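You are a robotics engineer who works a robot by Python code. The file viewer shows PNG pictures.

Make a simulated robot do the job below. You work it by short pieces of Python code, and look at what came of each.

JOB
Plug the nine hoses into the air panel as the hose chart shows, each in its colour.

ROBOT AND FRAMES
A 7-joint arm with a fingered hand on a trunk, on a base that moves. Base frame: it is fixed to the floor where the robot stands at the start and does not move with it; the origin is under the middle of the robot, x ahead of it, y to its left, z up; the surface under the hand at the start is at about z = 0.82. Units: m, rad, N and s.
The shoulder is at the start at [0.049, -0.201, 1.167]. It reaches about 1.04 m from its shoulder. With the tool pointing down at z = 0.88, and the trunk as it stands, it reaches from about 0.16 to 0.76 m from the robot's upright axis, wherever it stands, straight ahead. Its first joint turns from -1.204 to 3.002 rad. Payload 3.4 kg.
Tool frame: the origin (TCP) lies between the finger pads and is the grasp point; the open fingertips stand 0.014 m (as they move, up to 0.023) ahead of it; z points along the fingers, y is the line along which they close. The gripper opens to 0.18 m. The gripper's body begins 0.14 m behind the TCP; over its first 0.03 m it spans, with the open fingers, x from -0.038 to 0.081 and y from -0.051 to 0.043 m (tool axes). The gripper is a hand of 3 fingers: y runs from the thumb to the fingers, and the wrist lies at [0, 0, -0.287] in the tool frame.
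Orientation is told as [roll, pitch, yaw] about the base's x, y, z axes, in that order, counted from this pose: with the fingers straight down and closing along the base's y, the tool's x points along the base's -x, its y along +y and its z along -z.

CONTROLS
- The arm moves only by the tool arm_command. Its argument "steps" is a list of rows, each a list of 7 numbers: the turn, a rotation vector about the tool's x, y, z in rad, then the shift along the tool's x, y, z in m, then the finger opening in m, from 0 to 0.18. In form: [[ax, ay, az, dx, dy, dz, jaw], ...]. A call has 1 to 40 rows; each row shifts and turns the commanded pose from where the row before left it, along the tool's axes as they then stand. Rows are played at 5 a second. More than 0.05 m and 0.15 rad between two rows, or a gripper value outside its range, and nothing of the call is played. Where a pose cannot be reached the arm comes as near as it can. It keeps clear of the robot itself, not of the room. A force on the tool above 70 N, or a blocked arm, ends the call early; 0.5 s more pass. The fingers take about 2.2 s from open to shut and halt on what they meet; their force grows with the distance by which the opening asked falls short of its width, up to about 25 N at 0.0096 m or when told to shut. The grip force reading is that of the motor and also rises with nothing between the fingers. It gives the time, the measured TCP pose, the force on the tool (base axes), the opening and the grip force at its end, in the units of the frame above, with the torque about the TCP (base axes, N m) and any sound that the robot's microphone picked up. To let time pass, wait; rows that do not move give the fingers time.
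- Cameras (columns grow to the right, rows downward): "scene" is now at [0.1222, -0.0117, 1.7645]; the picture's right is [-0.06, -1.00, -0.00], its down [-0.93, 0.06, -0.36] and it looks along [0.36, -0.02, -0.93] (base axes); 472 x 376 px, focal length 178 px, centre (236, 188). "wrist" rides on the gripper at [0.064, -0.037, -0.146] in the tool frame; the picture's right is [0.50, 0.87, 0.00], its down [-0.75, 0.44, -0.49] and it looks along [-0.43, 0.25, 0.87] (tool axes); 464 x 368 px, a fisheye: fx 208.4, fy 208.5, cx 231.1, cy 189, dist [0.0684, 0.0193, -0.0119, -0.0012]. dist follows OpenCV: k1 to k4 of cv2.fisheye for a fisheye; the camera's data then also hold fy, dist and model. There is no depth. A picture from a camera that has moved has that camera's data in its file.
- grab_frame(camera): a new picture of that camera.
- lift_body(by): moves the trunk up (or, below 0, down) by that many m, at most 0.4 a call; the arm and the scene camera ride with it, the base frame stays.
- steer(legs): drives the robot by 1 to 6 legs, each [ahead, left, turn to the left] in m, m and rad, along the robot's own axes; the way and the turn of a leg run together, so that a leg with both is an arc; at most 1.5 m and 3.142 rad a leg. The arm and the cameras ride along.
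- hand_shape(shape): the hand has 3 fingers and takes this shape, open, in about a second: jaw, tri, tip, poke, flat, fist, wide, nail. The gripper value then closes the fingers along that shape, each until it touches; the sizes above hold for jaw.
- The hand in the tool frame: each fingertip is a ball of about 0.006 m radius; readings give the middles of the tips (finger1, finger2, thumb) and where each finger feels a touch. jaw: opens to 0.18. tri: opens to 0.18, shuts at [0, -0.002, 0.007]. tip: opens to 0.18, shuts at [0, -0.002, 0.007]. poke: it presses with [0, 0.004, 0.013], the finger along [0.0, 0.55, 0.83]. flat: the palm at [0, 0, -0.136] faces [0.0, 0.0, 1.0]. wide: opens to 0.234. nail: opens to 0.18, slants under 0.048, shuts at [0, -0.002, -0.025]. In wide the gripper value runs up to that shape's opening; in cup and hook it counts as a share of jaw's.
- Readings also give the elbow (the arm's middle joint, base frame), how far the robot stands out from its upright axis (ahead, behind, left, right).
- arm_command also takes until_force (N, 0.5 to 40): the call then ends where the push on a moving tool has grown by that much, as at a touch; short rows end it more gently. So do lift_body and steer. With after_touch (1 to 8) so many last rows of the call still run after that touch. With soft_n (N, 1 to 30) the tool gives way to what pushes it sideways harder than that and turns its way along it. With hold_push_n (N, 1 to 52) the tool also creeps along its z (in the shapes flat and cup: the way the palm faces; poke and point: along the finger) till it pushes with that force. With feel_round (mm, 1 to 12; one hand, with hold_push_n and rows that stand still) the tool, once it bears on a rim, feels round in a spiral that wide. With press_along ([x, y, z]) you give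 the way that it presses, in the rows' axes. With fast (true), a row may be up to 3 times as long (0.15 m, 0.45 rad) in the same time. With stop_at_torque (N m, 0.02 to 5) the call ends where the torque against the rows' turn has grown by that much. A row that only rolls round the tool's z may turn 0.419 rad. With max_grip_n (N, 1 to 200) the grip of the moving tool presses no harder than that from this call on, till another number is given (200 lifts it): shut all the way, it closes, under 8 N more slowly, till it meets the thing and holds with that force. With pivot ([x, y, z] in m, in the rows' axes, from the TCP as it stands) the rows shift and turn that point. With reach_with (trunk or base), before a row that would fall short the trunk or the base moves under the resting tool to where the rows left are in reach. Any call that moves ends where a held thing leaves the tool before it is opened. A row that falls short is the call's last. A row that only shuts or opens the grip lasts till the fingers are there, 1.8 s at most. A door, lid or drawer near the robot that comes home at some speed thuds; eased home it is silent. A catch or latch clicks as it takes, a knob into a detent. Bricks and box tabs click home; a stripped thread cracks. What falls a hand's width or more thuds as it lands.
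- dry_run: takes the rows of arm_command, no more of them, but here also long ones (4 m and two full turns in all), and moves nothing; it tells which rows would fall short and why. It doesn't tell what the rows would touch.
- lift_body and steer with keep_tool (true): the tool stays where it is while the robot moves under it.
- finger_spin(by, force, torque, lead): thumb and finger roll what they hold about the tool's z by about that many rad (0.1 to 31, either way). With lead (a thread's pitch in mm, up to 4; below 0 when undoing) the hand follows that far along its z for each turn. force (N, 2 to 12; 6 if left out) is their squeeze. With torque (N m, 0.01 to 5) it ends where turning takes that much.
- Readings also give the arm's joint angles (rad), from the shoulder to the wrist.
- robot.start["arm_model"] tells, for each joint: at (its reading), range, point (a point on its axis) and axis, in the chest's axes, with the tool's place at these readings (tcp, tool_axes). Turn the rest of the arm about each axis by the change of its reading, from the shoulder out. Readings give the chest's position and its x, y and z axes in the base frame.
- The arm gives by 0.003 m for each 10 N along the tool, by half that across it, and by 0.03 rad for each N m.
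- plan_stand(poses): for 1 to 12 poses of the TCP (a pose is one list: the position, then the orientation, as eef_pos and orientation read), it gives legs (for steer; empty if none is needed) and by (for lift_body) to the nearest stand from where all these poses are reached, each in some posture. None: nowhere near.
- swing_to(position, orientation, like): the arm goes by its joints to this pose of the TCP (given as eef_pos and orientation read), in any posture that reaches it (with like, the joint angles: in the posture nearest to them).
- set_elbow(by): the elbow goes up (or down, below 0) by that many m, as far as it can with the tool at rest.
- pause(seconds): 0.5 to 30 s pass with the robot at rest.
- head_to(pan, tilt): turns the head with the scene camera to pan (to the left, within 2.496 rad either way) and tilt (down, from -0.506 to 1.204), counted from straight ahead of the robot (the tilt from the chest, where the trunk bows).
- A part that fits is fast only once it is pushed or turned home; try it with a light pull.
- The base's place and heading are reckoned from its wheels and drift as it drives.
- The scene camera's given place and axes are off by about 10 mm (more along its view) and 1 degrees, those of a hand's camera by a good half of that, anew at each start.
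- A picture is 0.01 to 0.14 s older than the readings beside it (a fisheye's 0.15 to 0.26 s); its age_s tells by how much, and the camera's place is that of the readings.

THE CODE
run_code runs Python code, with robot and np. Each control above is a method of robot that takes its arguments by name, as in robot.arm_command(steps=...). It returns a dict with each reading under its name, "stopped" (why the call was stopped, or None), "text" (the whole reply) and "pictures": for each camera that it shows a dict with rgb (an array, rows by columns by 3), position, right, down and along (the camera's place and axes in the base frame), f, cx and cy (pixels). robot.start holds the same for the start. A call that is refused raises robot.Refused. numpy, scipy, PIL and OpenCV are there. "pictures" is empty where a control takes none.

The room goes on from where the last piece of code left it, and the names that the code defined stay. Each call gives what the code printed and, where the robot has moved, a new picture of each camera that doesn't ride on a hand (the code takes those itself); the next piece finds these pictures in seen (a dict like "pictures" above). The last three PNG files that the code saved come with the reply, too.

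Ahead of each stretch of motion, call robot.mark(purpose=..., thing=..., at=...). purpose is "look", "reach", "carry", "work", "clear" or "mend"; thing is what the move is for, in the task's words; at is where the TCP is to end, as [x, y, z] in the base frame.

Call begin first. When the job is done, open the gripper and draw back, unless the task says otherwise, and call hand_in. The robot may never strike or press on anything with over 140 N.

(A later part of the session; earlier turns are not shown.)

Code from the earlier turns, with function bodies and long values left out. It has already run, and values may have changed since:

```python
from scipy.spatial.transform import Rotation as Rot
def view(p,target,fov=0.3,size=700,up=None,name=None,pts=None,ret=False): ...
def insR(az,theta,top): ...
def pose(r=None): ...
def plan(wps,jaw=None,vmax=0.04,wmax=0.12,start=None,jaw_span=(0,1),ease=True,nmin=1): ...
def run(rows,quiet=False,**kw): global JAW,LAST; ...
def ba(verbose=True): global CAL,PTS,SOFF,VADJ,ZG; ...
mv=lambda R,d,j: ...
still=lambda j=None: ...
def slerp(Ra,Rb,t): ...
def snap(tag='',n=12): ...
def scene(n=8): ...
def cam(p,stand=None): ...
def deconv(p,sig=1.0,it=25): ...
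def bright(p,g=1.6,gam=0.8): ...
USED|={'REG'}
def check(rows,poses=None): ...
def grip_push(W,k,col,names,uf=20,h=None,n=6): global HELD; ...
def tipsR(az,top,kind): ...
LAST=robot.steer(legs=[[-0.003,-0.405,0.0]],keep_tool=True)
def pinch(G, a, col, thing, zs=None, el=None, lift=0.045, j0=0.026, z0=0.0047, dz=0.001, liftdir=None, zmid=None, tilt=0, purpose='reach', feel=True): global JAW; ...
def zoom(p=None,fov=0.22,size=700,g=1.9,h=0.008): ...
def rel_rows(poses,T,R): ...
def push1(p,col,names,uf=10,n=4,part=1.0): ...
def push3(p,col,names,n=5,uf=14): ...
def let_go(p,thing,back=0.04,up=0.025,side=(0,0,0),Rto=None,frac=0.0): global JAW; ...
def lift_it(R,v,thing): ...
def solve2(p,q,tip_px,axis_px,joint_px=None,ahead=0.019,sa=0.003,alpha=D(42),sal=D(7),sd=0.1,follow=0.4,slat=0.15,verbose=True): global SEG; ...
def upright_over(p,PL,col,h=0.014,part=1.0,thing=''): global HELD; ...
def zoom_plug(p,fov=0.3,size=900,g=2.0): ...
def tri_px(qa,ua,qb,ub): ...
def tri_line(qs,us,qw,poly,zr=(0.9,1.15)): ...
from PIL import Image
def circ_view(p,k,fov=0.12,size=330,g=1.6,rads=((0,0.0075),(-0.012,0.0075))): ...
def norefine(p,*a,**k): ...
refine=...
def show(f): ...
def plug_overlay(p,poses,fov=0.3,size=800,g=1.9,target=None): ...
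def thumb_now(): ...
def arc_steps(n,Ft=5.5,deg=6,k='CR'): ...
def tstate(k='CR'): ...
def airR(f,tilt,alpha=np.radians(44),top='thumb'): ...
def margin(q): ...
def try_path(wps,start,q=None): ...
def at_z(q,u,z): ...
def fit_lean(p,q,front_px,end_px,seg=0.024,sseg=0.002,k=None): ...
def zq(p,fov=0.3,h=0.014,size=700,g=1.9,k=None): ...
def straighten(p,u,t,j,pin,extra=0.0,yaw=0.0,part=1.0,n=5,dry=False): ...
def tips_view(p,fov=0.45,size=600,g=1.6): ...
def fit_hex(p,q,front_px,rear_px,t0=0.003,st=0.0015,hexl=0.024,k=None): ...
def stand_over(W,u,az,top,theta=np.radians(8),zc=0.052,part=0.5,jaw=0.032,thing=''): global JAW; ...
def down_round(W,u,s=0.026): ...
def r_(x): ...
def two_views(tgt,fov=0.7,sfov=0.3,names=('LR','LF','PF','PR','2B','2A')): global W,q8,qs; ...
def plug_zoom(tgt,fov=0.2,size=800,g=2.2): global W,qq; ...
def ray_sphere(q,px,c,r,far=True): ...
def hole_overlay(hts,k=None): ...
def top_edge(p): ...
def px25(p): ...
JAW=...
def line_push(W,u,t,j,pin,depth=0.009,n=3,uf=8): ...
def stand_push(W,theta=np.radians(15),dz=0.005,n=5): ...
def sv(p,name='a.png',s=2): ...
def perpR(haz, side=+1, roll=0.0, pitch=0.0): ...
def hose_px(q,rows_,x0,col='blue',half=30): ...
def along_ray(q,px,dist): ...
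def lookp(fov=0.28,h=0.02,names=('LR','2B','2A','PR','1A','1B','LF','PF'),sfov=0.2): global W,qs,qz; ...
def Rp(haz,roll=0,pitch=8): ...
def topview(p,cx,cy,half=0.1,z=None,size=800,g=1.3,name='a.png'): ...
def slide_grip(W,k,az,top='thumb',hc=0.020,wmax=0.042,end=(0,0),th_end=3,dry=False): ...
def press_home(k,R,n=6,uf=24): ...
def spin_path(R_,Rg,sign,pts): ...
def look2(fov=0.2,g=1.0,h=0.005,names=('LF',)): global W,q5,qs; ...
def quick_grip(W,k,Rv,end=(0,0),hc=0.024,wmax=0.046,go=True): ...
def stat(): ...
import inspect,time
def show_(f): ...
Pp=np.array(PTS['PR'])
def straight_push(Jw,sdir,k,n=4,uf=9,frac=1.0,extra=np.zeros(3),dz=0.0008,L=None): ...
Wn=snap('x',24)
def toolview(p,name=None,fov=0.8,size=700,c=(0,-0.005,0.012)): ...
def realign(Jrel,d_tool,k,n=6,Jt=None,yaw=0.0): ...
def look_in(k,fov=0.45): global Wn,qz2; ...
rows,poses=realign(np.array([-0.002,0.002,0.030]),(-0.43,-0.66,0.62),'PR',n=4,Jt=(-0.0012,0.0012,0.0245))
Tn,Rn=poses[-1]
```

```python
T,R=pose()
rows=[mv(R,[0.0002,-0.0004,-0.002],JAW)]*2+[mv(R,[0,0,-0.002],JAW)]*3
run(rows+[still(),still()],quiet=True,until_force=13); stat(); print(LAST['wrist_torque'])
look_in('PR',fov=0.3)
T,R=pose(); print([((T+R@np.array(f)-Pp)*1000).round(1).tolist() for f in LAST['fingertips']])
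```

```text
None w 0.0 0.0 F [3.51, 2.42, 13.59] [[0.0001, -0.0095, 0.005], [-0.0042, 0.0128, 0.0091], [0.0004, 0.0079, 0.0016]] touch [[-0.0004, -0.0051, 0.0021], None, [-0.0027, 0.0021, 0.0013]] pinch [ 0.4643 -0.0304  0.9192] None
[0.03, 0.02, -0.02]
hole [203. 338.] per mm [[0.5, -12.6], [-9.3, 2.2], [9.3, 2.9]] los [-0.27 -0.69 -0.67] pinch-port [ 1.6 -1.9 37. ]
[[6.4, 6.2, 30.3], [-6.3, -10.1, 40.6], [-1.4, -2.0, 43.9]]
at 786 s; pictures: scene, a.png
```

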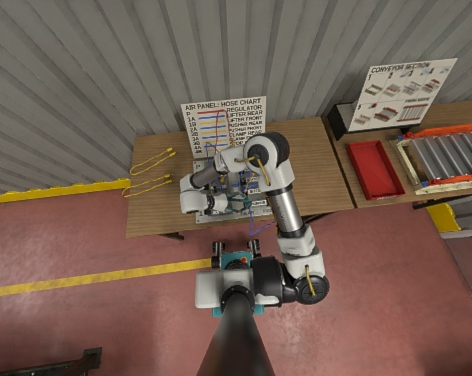

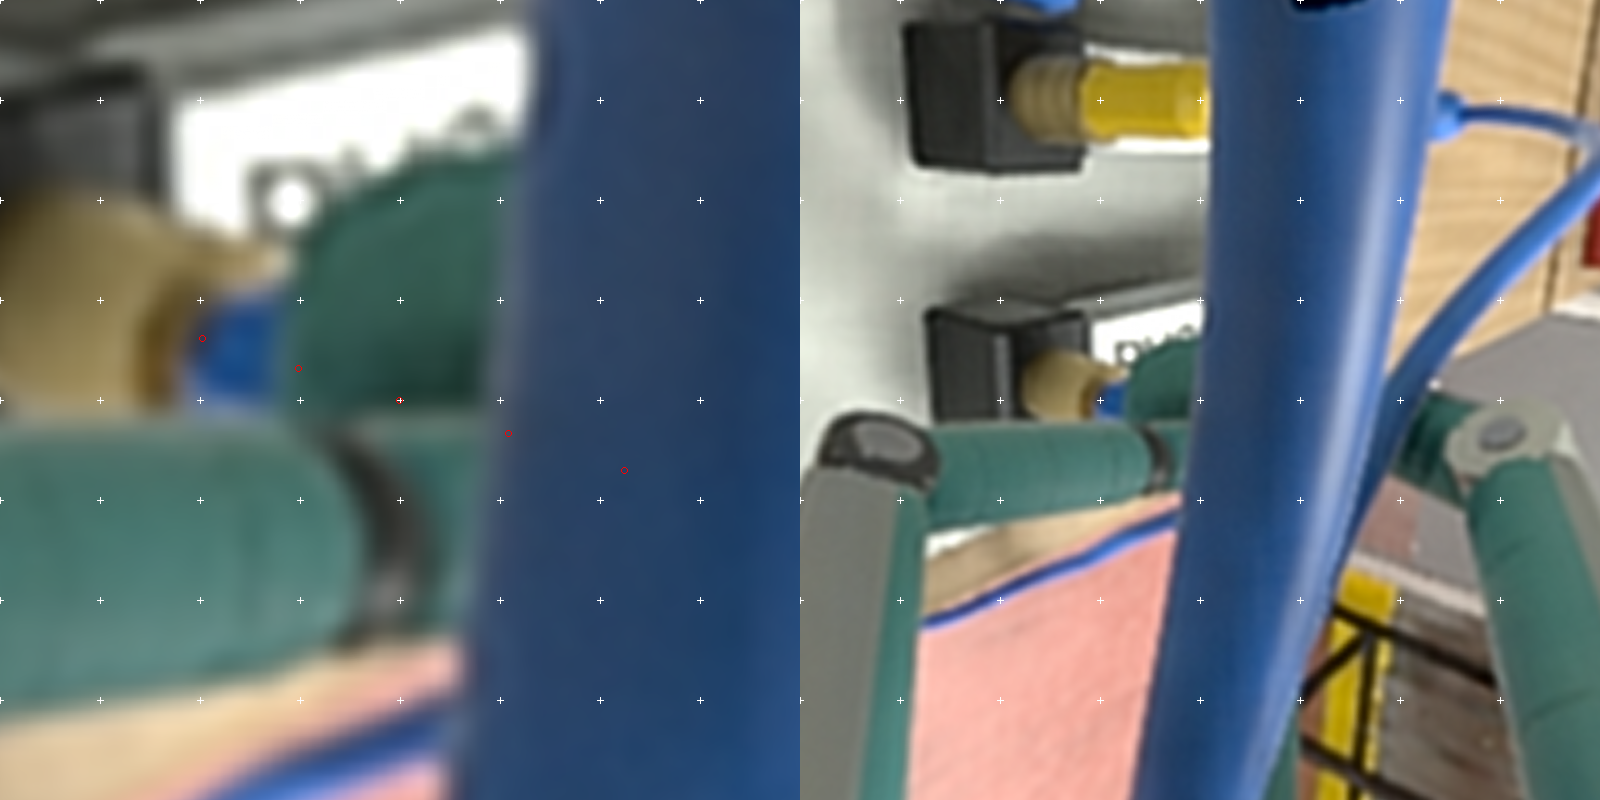

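```python
show_(tstate); show_(arc_steps)
T,R=pose()
print('touch',[None if t is None else ((T+R@np.array(t)-Pp)*1000).round(1).tolist() for t in LAST['touch']])
print(R.round(3)); print(LAST['text'])
im=np.clip(bright(Wn,1.7)['rgb'],0,255).astype(np.uint8)
Image.fromarray(im).resize((1160,920),Image.LANCZOS).save('b.png')
```

```text
tstate
2: thumb_now call0 unpack_sequence =>('W', 'T_') =>('R_', 'B') B PTS k binary_subscr - =>v
3: np .array LAST .get 'mean force' call1 copy pop_jump_if_true:to L1 LAST 'contact_force' binary_subscr call1 =>F
4: LAST .get 'touch' call1 =>('t', 't') pop_jump_if_false:to L2 t 2 binary_subscr jump_forward:to L3 None =>t
5: None =>nrm
6: t pop_jump_if_none:to L4
7: R_ np .array t call1 np .array LAST 'fingertips' binary_subscr 2 binary_subscr call1 - @ =>('dd', 'dd') =>nrm
8: print 'ball' v 1000 * .round 1 call1 'F' F 'contact off' nrm pop_jump_if_not_none:to L5 None jump_forward:to L6 nrm 1000 * .round 1 call1 'tip' LAST 'fingertips' binary_subscr 2 binary_subscr LAST .get 'heard' call1 call9
9: ('R_', 'v') ('F', 'nrm') T4 return_value
arc_steps
5: range n call1 get_iter extended_arg for_iter:to L5 =>i
6: thumb_now call0 unpack_sequence =>('W', 'T_') =>('R_', 'B') B PTS k binary_subscr - =>v np .linalg .norm v call1 =>('r', 'v') r / =>u
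7: np .array LAST .get 'mean force' call1 copy pop_jump_if_true:to L2 LAST 'contact_force' binary_subscr call1 =>('F', 'F') u @ =>Fa
8: np .degrees np .arccos u 2 binary_subscr call1 call1 =>ang
9: print 'v' v 1000 * .round 1 call1 'r %.1f lean %.1f Fa %.1f' r 1000 * ('ang', 'Fa') T3 % 'Flat' ('F', 'Fa') u * - .round 1 call1 'touch' LAST .get 'touch' call1 call7
10: ang 2 compare_op:bool(<) pop_jump_if_false:to L3 jump_forward:to L6
11: np .cross u L0 (0, 0, 1.0) call2 =>('axv', 'axv') np .linalg .norm axv call1 /= =>axv
12: np .clip ('Fa', 'Ft') - 0.0004 * -0.0018 0.0008 call3 =>dr
13: Rot .from_rotvec axv np .radians min ('deg', 'ang') call2 call1 * call1 .as_matrix call0 u @ r dr + * =>v2
14: run mv R_ v2 v - JAW call3 still call0 still call0 L3 True ('quiet',) call2
15: LAST 'stopped' binary_subscr pop_jump_if_true:to L4 extended_arg jump_backward:to L1 print LAST 'stopped' binary_subscr call1 jump_forward:to L6
5: end_for
16: thumb_now call0 unpack_sequence =>('W', 'T_') =>('R_', 'B') B PTS k binary_subscr - =>v np .linalg .norm v call1 =>('r', 'v') r / =>u
17: np .array LAST .get 'mean force' call1 copy pop_jump_if_true:to L7 LAST 'contact_force' binary_subscr call1 =>('F', 'F') u @ =>Fa
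18: print 'v' v 1000 * .round 1 call1 'r %.1f lean %.1f Fa %.1f' r 1000 * np .degrees np .arccos u 2 binary_subscr call1 call1 Fa T3 % 'Flat' ('F', 'Fa') u * - .round 1 call1 'touch' LAST .get 'touch' call1 LAST .get 'heard' call1 call8
19: snap 'arc' 16 call2 =>W zoom W 0.36 800 0.02 ('fov', 'size', 'h') call4
20: W return_value
touch [[3.6, 5.8, 34.7], None, [-1.7, 2.3, 39.0]]
[[ 0.889 -0.429  0.163]
 [-0.158 -0.619 -0.769]
 [ 0.43   0.658 -0.618]]
clock: 785.8
eef_pos: [0.4641, -0.0243, 0.9218]
orientation: [0.817, 0.445, 2.966]
contact_force: [3.5, 3.2, 18.8]
mean force: [3.51, 2.42, 13.59]
wrist_torque: [0.03, 0.02, -0.02]
gripper_width: 0.0
grasp_force: 0.0
shape: jaw
fingertips: [[0.0001, -0.0095, 0.005], [-0.0042, 0.0128, 0.0091], [0.0004, 0.0079, 0.0016]]
touch: [[-0.0004, -0.0051, 0.0021], -, [-0.0027, 0.0021, 0.0013]]
joint angles: [2.251, -0.208, -2.211, 1.84, -1.162, 1.676, 0.468]
elbow: [0.47, -0.0546, 1.3483]
joints allow a turn about the tool's z of: [2.618, -3.491]
trunk travel left (down, up): [-0.268, 0.274]
robot x, y, heading: [0.0942, 0.0423, -0.01]
stands out: [0.464, 0.286, 0.261, 0.271]
chest position: [0.1279, 0.0396, 1.162]
chest axes: [[0.9944, -0.0033, -0.1055], [0.0033, 1.0, 0.0], [0.1055, -0.0003, 0.9944]]
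head pan, tilt: [-0.065, 1.201]
at 786 s; pictures: b.png
```

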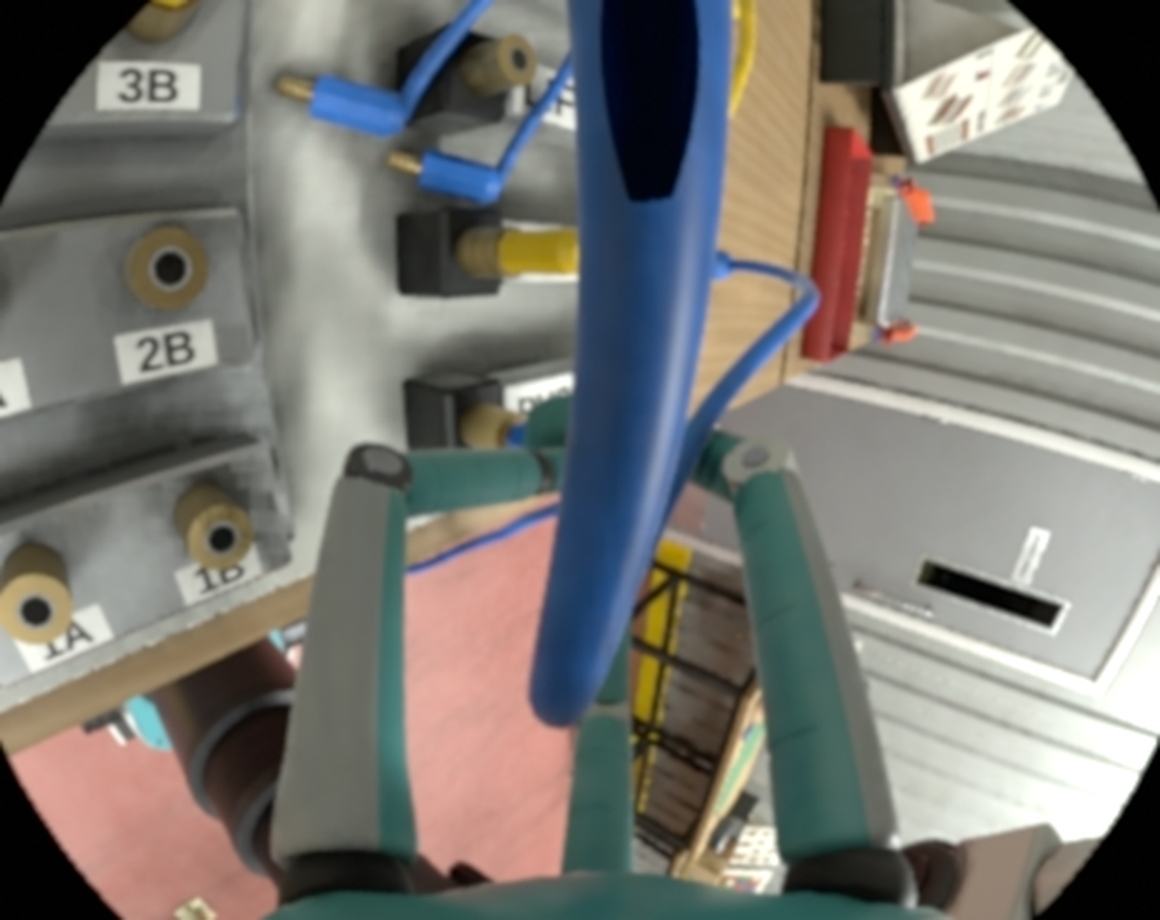

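```python
def tips(k):
    T,R=pose(); Pp=np.array(PTS[k])
    print('tips',[((T+R@np.array(f)-Pp)*1000).round(1).tolist() for f in LAST['fingertips']],'touch',[None if t is None else ((T+R@np.array(t)-Pp)*1000).round(1).tolist() for t in (LAST.get('touch') or [])])
T,R=pose()
rows=[mv(R,[0.001,0.0008,-0.0005],JAW)]*2+[mv(R,[0,0,-0.0015],JAW)]*2
run(rows+[still(),still()],quiet=True,until_force=9); stat(); print(LAST['wrist_torque'],LAST['contact_force']); tips('PR')
look_in('PR',fov=0.3)
```

```text
stopped in row 5: the held thing left the tool; the commanded pose is now the measured one w 0.0 24.9 F [0.5, 0.3, 2.3] [[-0.0109, -0.0172, -0.0006], [0.0021, 0.0182, 0.0087], [-0.0001, 0.0149, -0.0005]] touch None pinch [ 0.4674 -0.0299  0.9132] None
[0.02, 0.04, -0.01] [0.5, 0.3, 2.3]
tips [[2.0, 17.5, 18.0], [0.0, -13.7, 41.1], [-2.0, -4.2, 43.6]] touch []
hole [195. 333.] per mm [[0.6, -12.8], [-9.3, 2.4], [9.7, 3.2]] los [-0.29 -0.7  -0.65] pinch-port [ 4.7 -1.4 31. ]
at 790 s; pictures: scene, a.png
```

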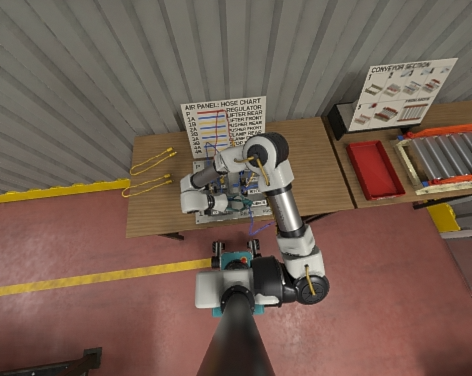

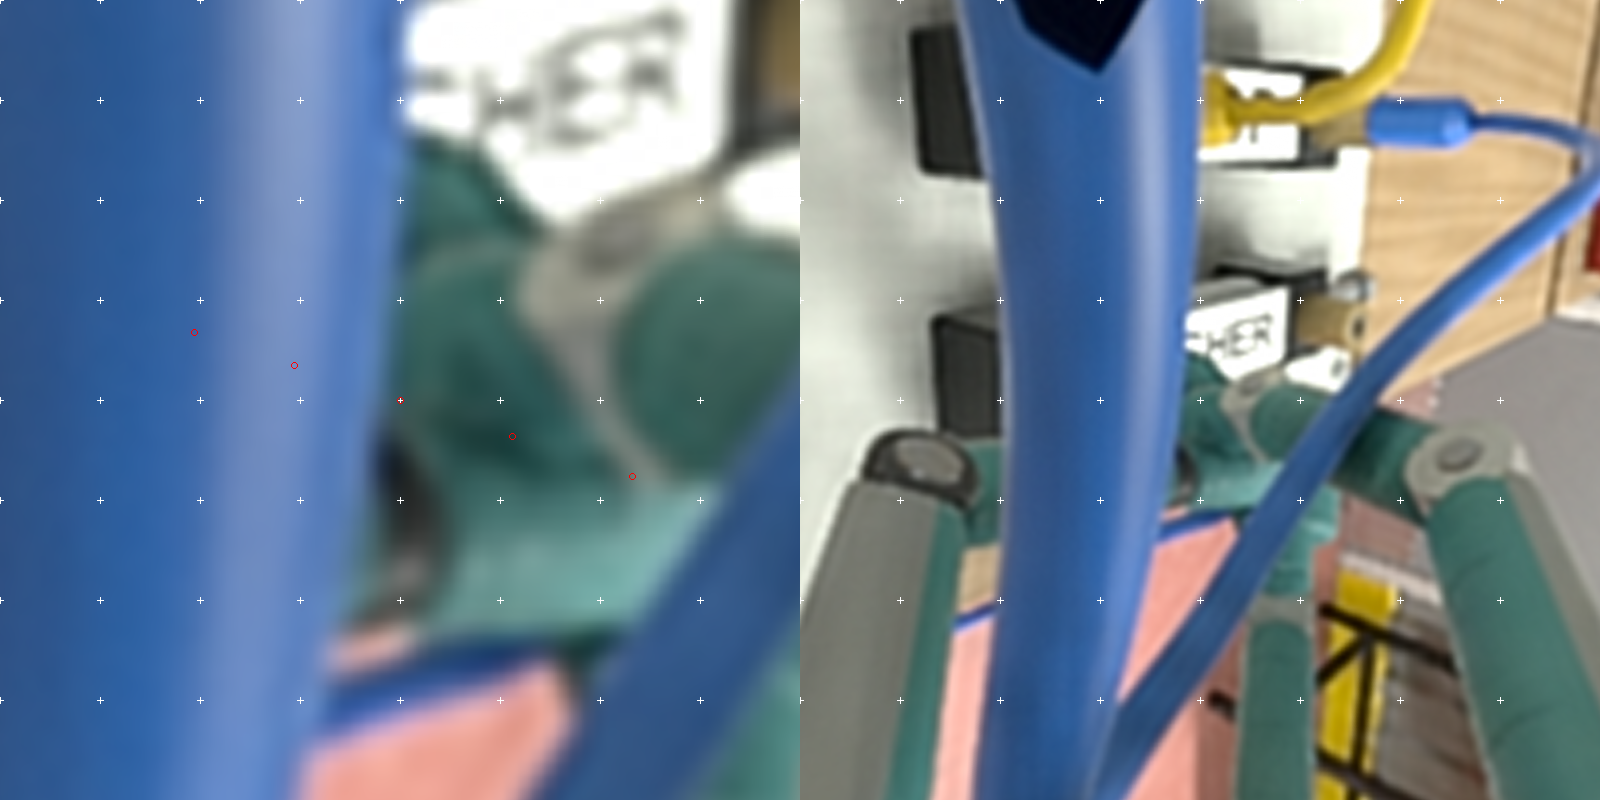

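```python
LAST=robot.pause(seconds=0.6); stat(); print(LAST['wrist_torque']); tips('PR')
look_in('PR',fov=0.5)
S=scene() if 'scene' in globals() and callable(scene) else None
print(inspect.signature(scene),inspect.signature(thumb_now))
```

```text
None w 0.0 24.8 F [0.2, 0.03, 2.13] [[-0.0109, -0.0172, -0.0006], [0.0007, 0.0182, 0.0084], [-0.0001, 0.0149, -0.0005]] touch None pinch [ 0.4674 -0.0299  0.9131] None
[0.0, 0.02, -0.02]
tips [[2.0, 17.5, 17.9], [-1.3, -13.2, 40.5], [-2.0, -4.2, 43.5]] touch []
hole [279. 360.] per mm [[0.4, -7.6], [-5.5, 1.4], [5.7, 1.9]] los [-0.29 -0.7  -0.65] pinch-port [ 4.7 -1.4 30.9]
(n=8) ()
at 796 s; pictures: scene, a.png
```

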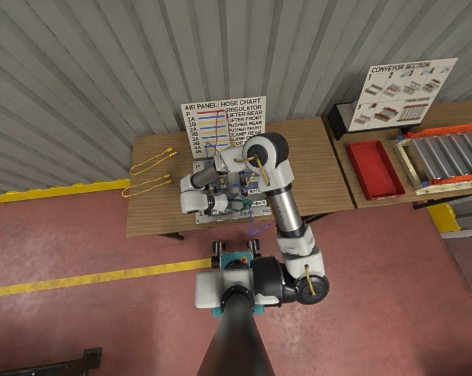

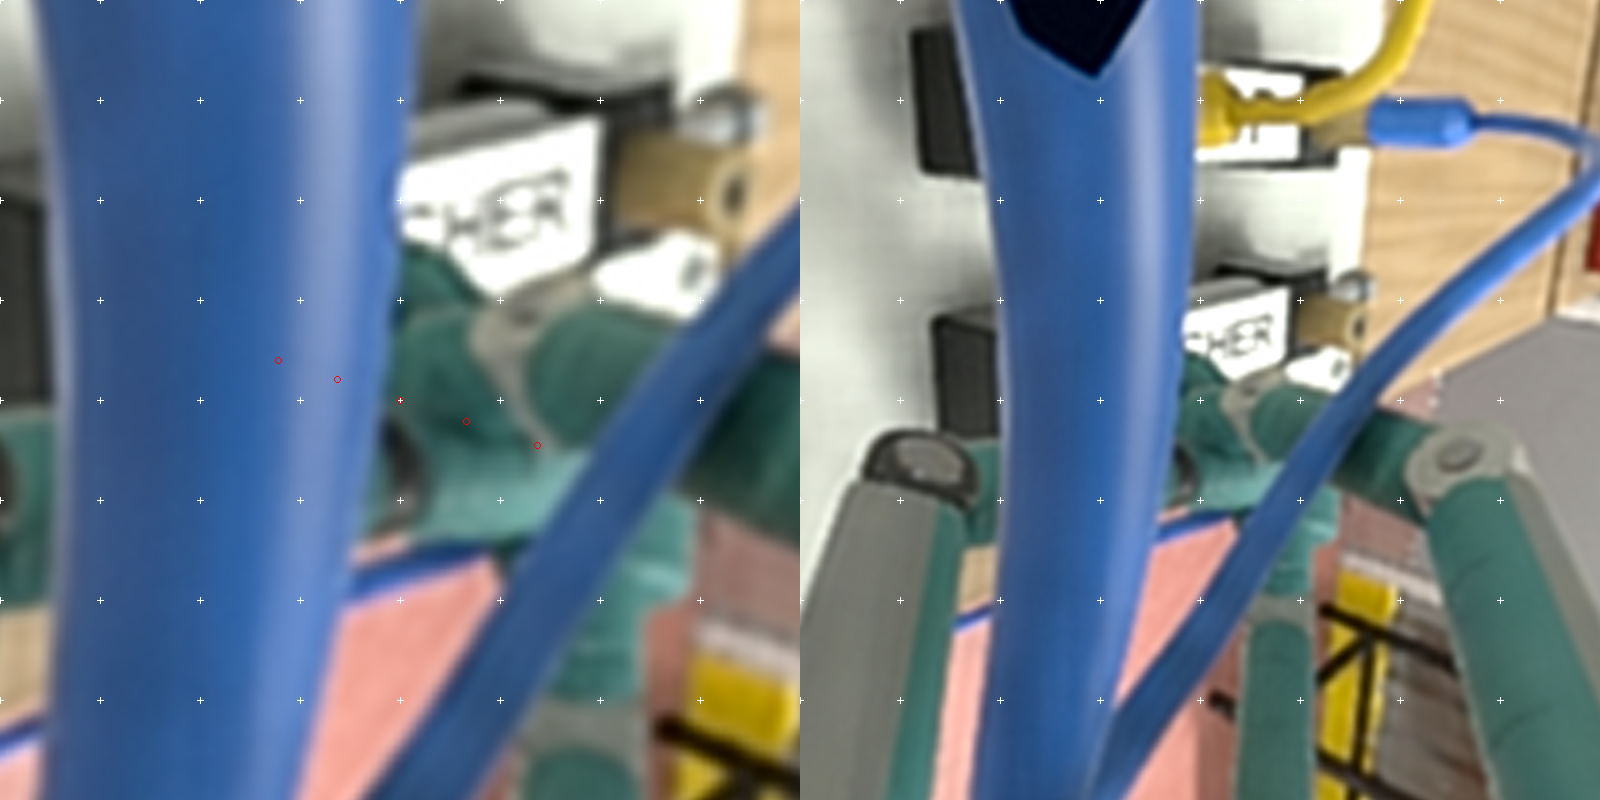

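```python
S=scene(24)
print(type(S),S.keys() if isinstance(S,dict) else None)
show_(two_views)
two_views(Pp+np.array([0,0,0.03]),fov=0.5,sfov=0.12,names=('PR','PF','1B','2B'))
print('SEG',SEG)
```

```text
<class 'dict'> dict_keys(['position', 'right', 'down', 'along', 'f', 'cx', 'cy', 'age_s', 'rgb', 'stand'])
two_views
13: snap 'view' 16 call2 =>W refine W names get_iter n swap L0 swap get_iter for_iter:to L3 =>('n', 'n') USED contains_op pop_jump_if_true:to L2 jump_backward:to L1 n list_append jump_backward:to L1 end_for swap =>n call2
14: view bright deconv cam W call1 1.0 12 call3 1.8 call2 np .array tgt call1 fov 1000 (1, 0, 0) True ('fov', 'size', 'up', 'ret') call6 =>q8
15: Image .fromarray gridded np .asarray q8 'rgb' binary_subscr call1 .astype np .uint8 call1 call1 call1 .save 'z.png' call1
16: scene 16 call1 =>S
17: view bright deconv cam S call1 1.0 12 call3 1.3 call2 np .array tgt call1 sfov 800 (1, 0, 0) True ('fov', 'size', 'up', 'ret') call6 =>qs
18: Image .fromarray gridded np .asarray qs 'rgb' binary_subscr call1 .astype np .uint8 call1 call1 call1 .save 'b.png' call1 return_const:None
None: swap
13: swap =>n reraise
ports ['PF', '1B', '2B'] adj [ 0.  -0.6 -0.1 -2.1 -0.1  0.3] rms px 0.14
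SEG [ 0.07166316  0.17321619 -0.98227315]
at 804 s; pictures: z.png, b.png
```

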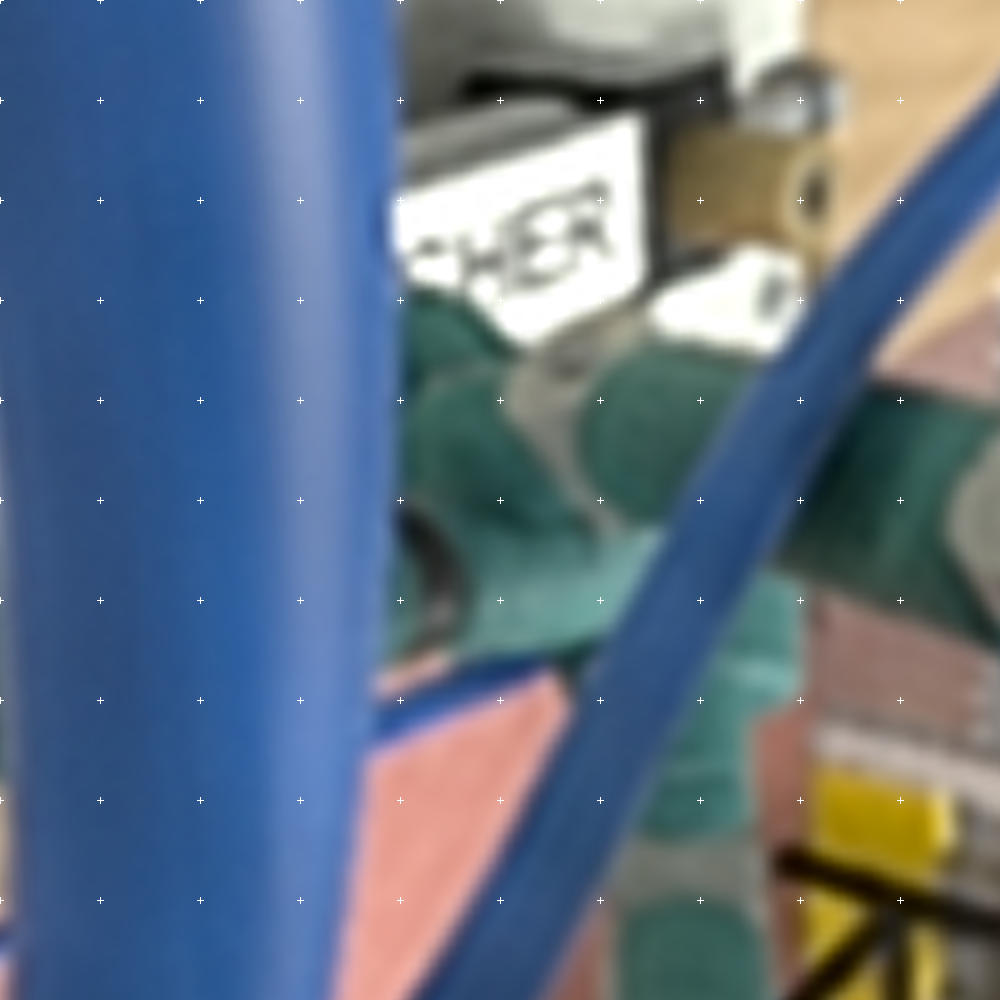

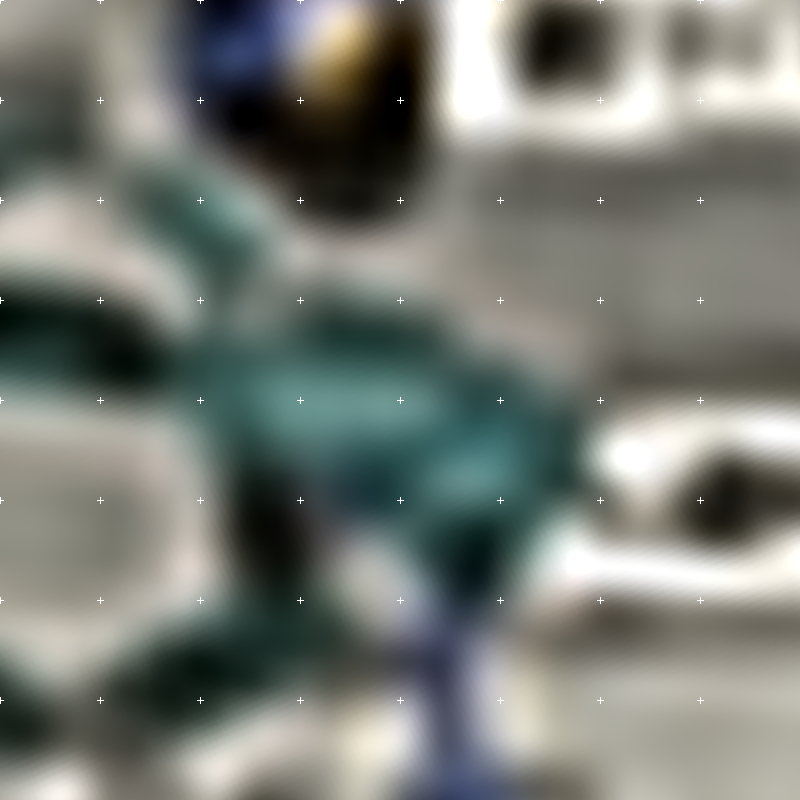

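```python
def ft(n=4):
    global LAST
    Fs=[];Ts=[]
    for i in range(n):
        LAST=robot.arm_command(steps=[still()]); Fs.append(LAST.get('mean force') or LAST['contact_force']); Ts.append(LAST['wrist_torque'])
    return np.mean(Fs,0),np.mean(Ts,0),np.std(Ts,0)
F1_,T1_,s_=ft(4); print(F1_.round(2),T1_.round(3),s_.round(3)); tips('PR')
T,R=pose()
run([mv(R,[0.0003,0,-0.0015],JAW)]*2+[still(),still()],quiet=True,until_force=7); stat(); tips('PR')
F2_,T2_,s_=ft(3); print(F2_.round(2),T2_.round(3),s_.round(3)); tips('PR')
def contact_at(dF,dT,k,z=0.034):
    T,R=pose(); Pp=np.array(PTS[k]); rz=Pp[2]+z-T[2]
    ry=(dT[0]+rz*dF[1])/dF[2]; rx=(rz*dF[0]-dT[1])/dF[2]
    return ((T+[rx,ry,rz]-Pp)*1000).round(1)
print('contact',contact_at(F2_-F1_,T2_-T1_,'PR'),contact_at(F2_,T2_,'PR'))
look_in('PR',fov=0.4)
```

```text
[ 0.28 -0.06  1.72] [ 0.002  0.015 -0.01 ] [0.013 0.011 0.029]
tips [[2.0, 17.5, 17.8], [-0.2, -12.3, 40.7], [-2.0, -4.2, 43.4]] touch []
None w 0.0 25.5 F [-0.32, 0.2, 6.62] [[-0.0118, -0.0175, -0.0016], [0.0016, 0.0174, 0.0077], [0.0005, 0.0161, -0.0015]] touch None pinch [ 0.4675 -0.03    0.9121] None
tips [[1.4, 18.5, 16.9], [-0.1, -12.4, 39.9], [-1.9, -4.3, 44.2]] touch []
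[-0.51  0.18  6.89] [-0.02   0.033  0.   ] [0.016 0.017 0.029]
tips [[1.5, 18.5, 16.8], [0.0, -12.4, 39.8], [-1.8, -4.3, 44.1]] touch []
contact [ 1.   0.3 34. ] [-0.1  1.7 34. ]
hole [246. 349.] per mm [[0.5, -9.6], [-7.0, 1.8], [7.3, 2.4]] los [-0.29 -0.7  -0.65] pinch-port [ 5.  -1.5 29.8]
at 812 s; pictures: scene, a.png
```

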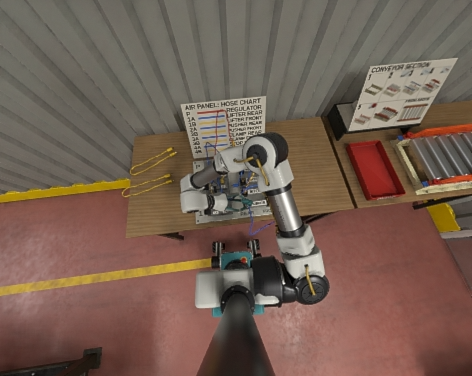

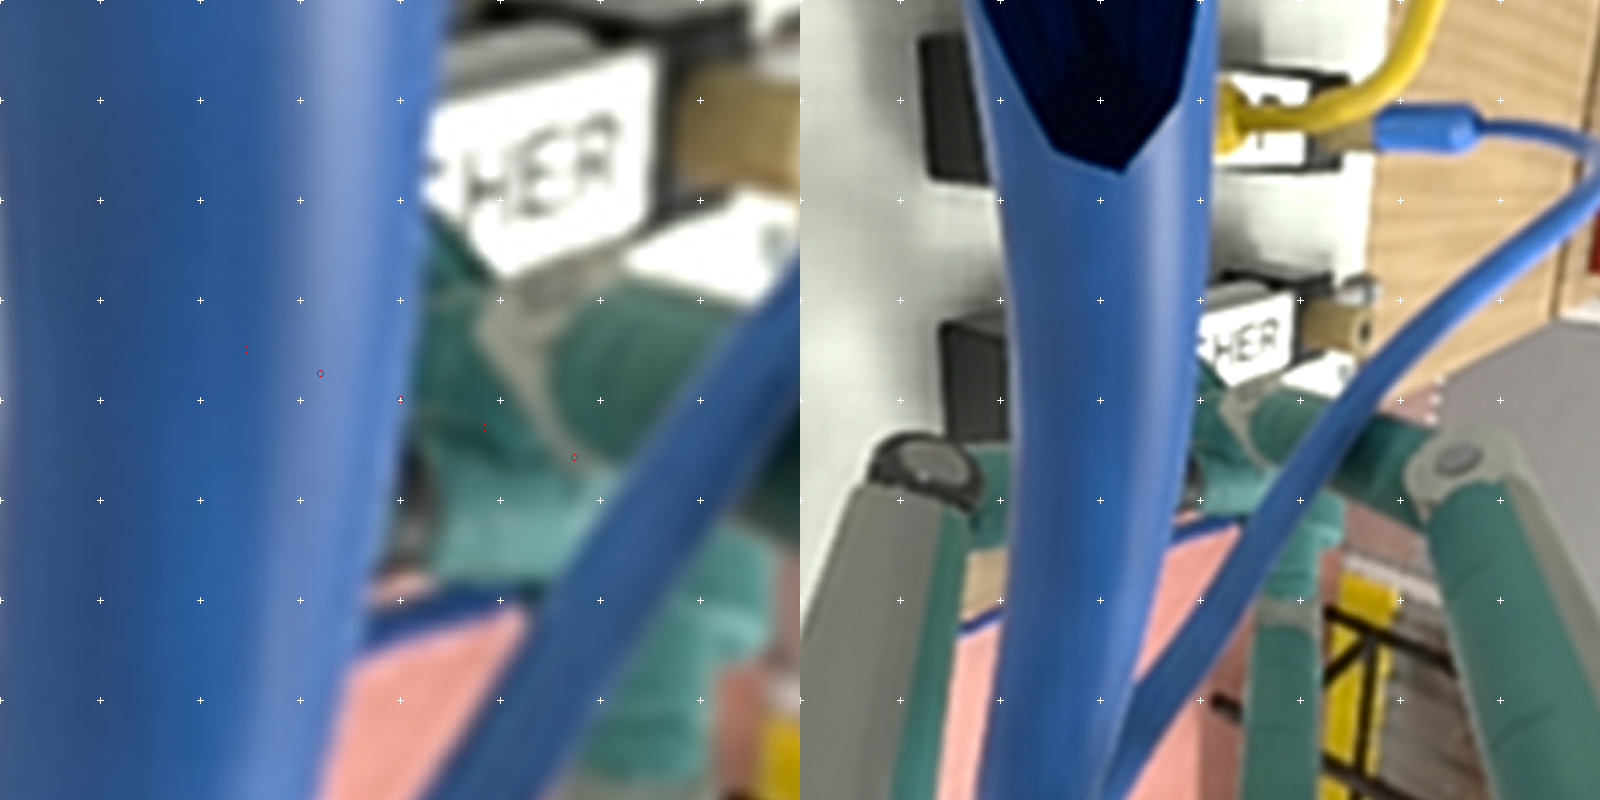

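```python
T,R=pose()
robot.mark(purpose='work',thing='blue hose plug into PUSHER REAR',at=[float(v) for v in T+[0,0,-0.006]])
run([mv(R,[0,0,-0.002],JAW)]*4+[still(),still()],quiet=True,until_force=15); stat(); tips('PR'); print(LAST['wrist_torque'],LAST['contact_force'])
look_in('PR',fov=0.4)
```

```text
None w 0.0 24.7 F [3.09, 1.1, 18.66] [[-0.0165, -0.0178, -0.0028], [0.0029, 0.0225, 0.0082], [0.0005, 0.0202, -0.0042]] touch [None, None, [-0.0007, 0.0127, -0.0054]] pinch [ 0.4681 -0.0302  0.908 ] None
tips [[-2.3, 20.1, 11.3], [-0.4, -16.3, 39.4], [-3.5, -5.0, 44.5]] touch [None, None, [-1.6, 0.8, 39.8]]
[-0.07, 0.17, -0.01] [2.6, 1.2, 19.2]
hole [240. 347.] per mm [[0.5, -9.7], [-7.0, 1.9], [7.5, 2.5]] los [-0.3  -0.71 -0.64] pinch-port [ 5.5 -1.7 25.8]
at 816 s; pictures: scene, a.png
```

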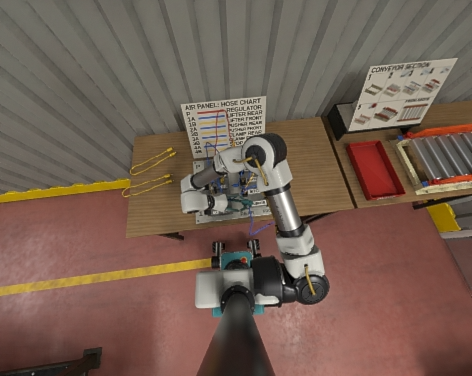

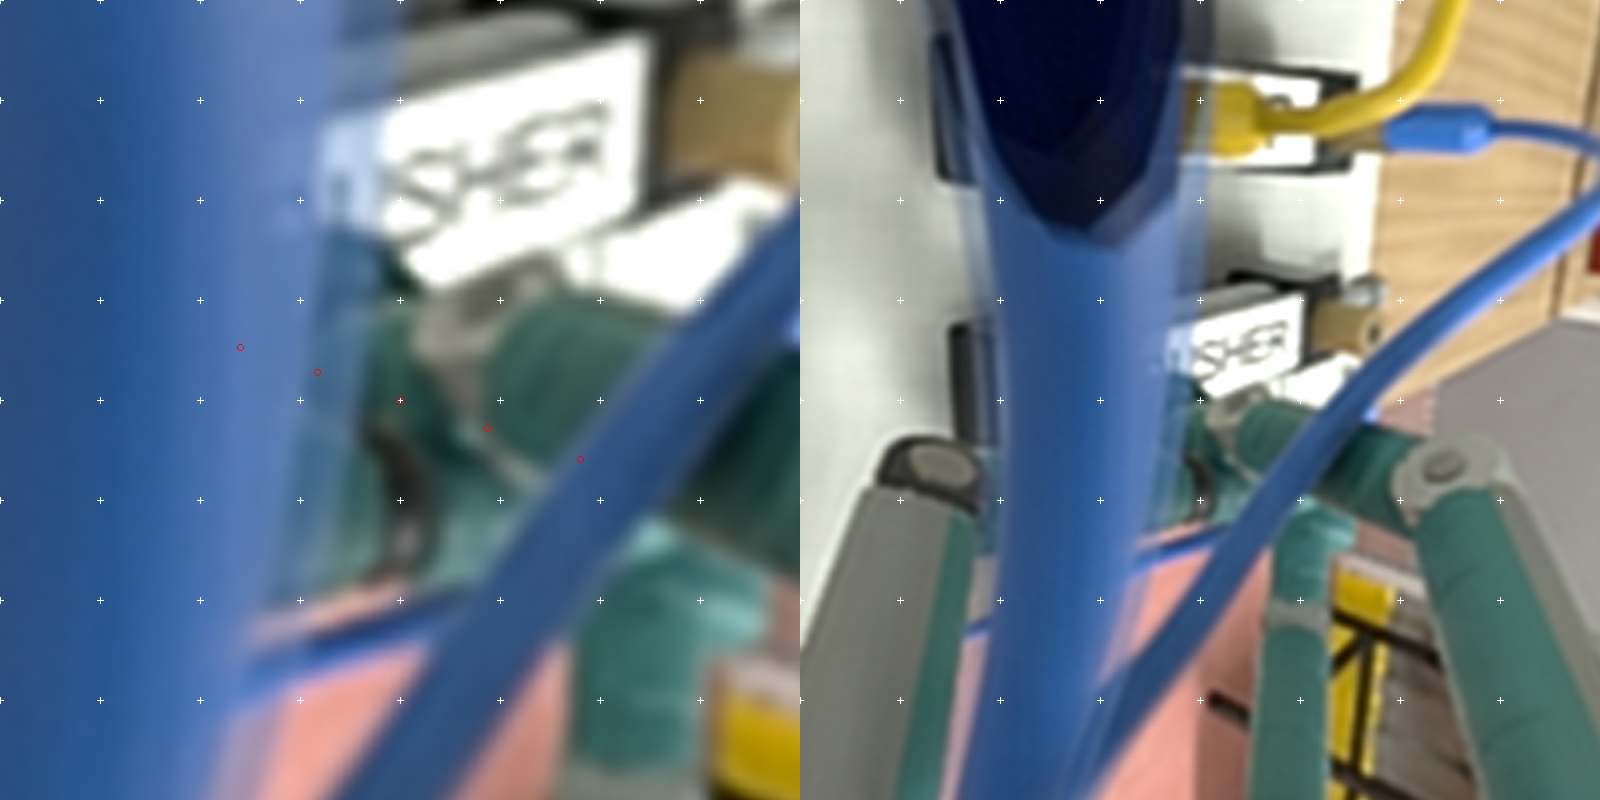

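```python
T,R=pose()
run([mv(R,[0.001,0.0002,0],JAW)]*3+[still(),still()],quiet=True,until_force=8); stat(); tips('PR'); print(LAST['wrist_torque'],LAST['contact_force'])
F2_=np.array(LAST.get('mean force') or LAST['contact_force']); print('contact',contact_at(F2_,np.array(LAST['wrist_torque']),'PR',0.039))
look_in('PR',fov=0.4)
```

```text
None w 0.0 25.0 F [-0.49, 0.41, 8.74] [[-0.0142, -0.0184, -0.0031], [0.0031, 0.021, 0.0076], [0.0007, 0.0192, -0.0044]] touch None pinch [ 0.4691 -0.0298  0.9046] snap
tips [[1.0, 20.8, 8.7], [1.4, -14.6, 35.4], [-1.9, -3.9, 40.6]] touch []
[0.01, 0.07, -0.02] [-0.8, 0.6, 8.7]
contact [-2.5  6.6 39. ]
hole [240. 346.] per mm [[0.6, -9.7], [-6.9, 2.0], [7.5, 2.6]] los [-0.31 -0.71 -0.63] pinch-port [ 6.5 -1.3 22.4]
at 821 s; pictures: scene, a.png
```

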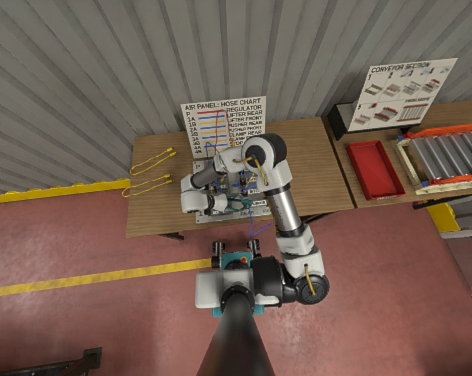

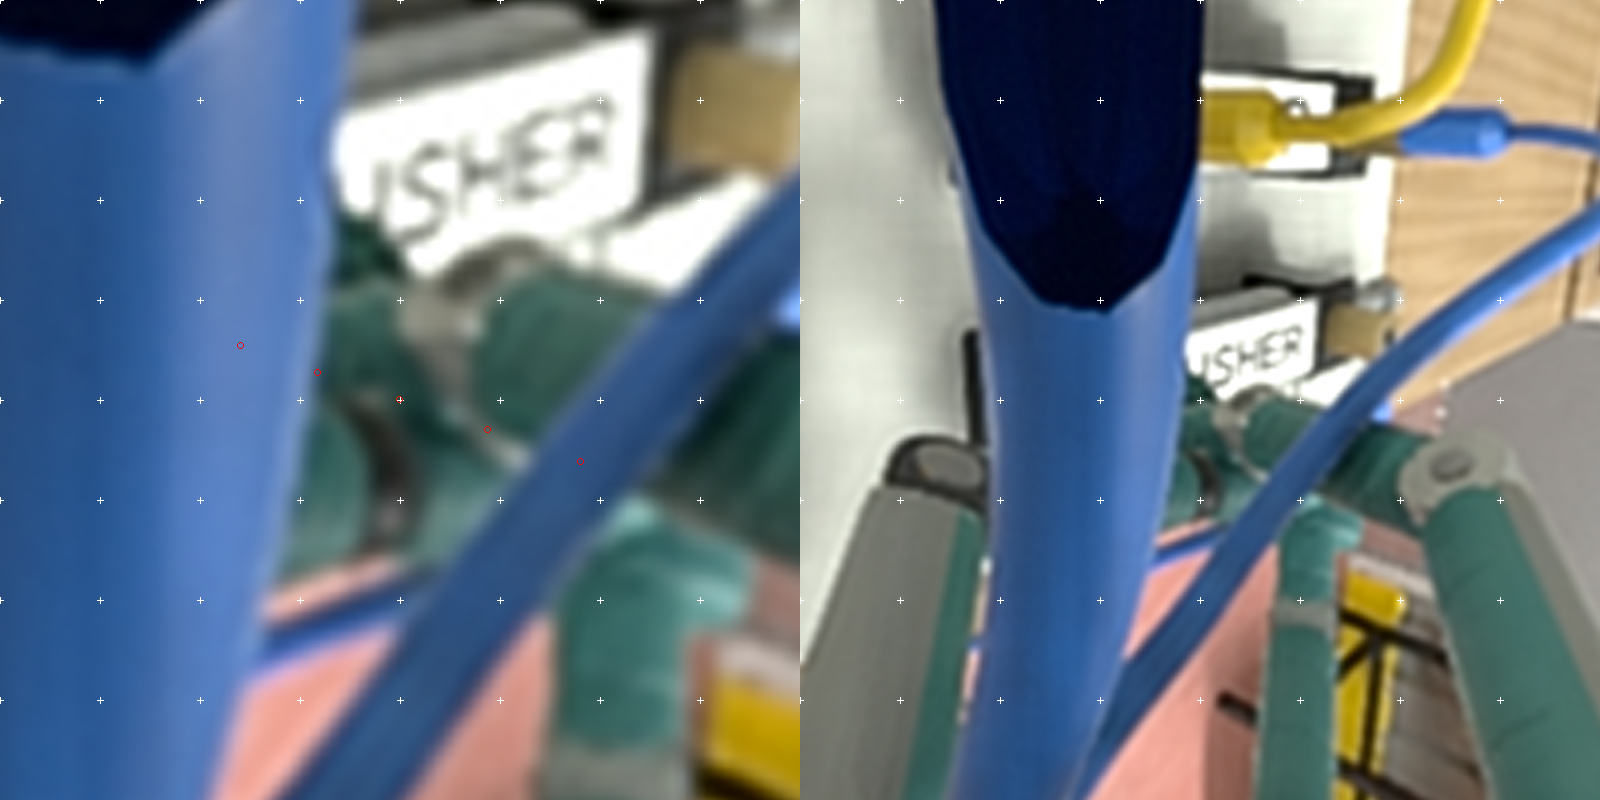

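```python
USED.add('PR')
T,R=pose()
r1=[mv(R,[0.0005,0,0.005],JAW),mv(R,[0.001,0,0.007],JAW),mv(R,[0.001,0,0.008],JAW),mv(R,[0,0.001,0.008],0.012),mv(R,[0,0.002,0.008],0.024)]
T1=T+np.array([0.0025,0.003,0.036])
Rn=insR(np.radians(-85),np.radians(35),'thumb')
print(np.degrees(np.linalg.norm(Rot.from_matrix(R.T@Rn).as_rotvec())))
a=T1+np.array([-0.01,0.02,0.05])
JAW=0.036
r2,_=plan([(T1+[-0.003,0.012,0.02],slerp(R,Rn,0.4)),(a,Rn)],jaw=0.036,start=(T1,R),vmax=0.02)
r2=[list(r[:6])+[0.036] for r in r2]
if check(r1+r2):
    robot.mark(purpose='clear',thing='blue hose plug in PUSHER REAR',at=[float(v) for v in a])
    run(r1+r2+[still(0.036)]*2,quiet=True); stat()
    W=snap('released',16); refine(W)
    Image.fromarray(np.clip(bright(W,1.6)['rgb'],0,255).astype(np.uint8)).resize((1160,920),Image.LANCZOS).save('a.png')
    S=scene(16); view(bright(deconv(cam(S),1.0,12),1.3),np.array([0.52,-0.1,0.86]),fov=0.75,size=900,up=(1,0,0),name='b.png')
```

```text
32.72140996072481
12 every row is in reach
None w 0.0363 0.0 F [-0.15, -0.34, -0.39] [[0.0216, 0.0119, 0.0065], [-0.0201, 0.0121, 0.0072], [-0.0004, -0.0242, 0.0069]] touch None pinch [ 0.4629 -0.0055  0.9852] None
ports ['1A', '1B', '2B', 'LR', 'LF'] adj [ 1.7 -0.8 -0.1 -3.3 -6.5 -5.1] rms px 0.24
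at 826 s; pictures: scene, a.png, b.png
```

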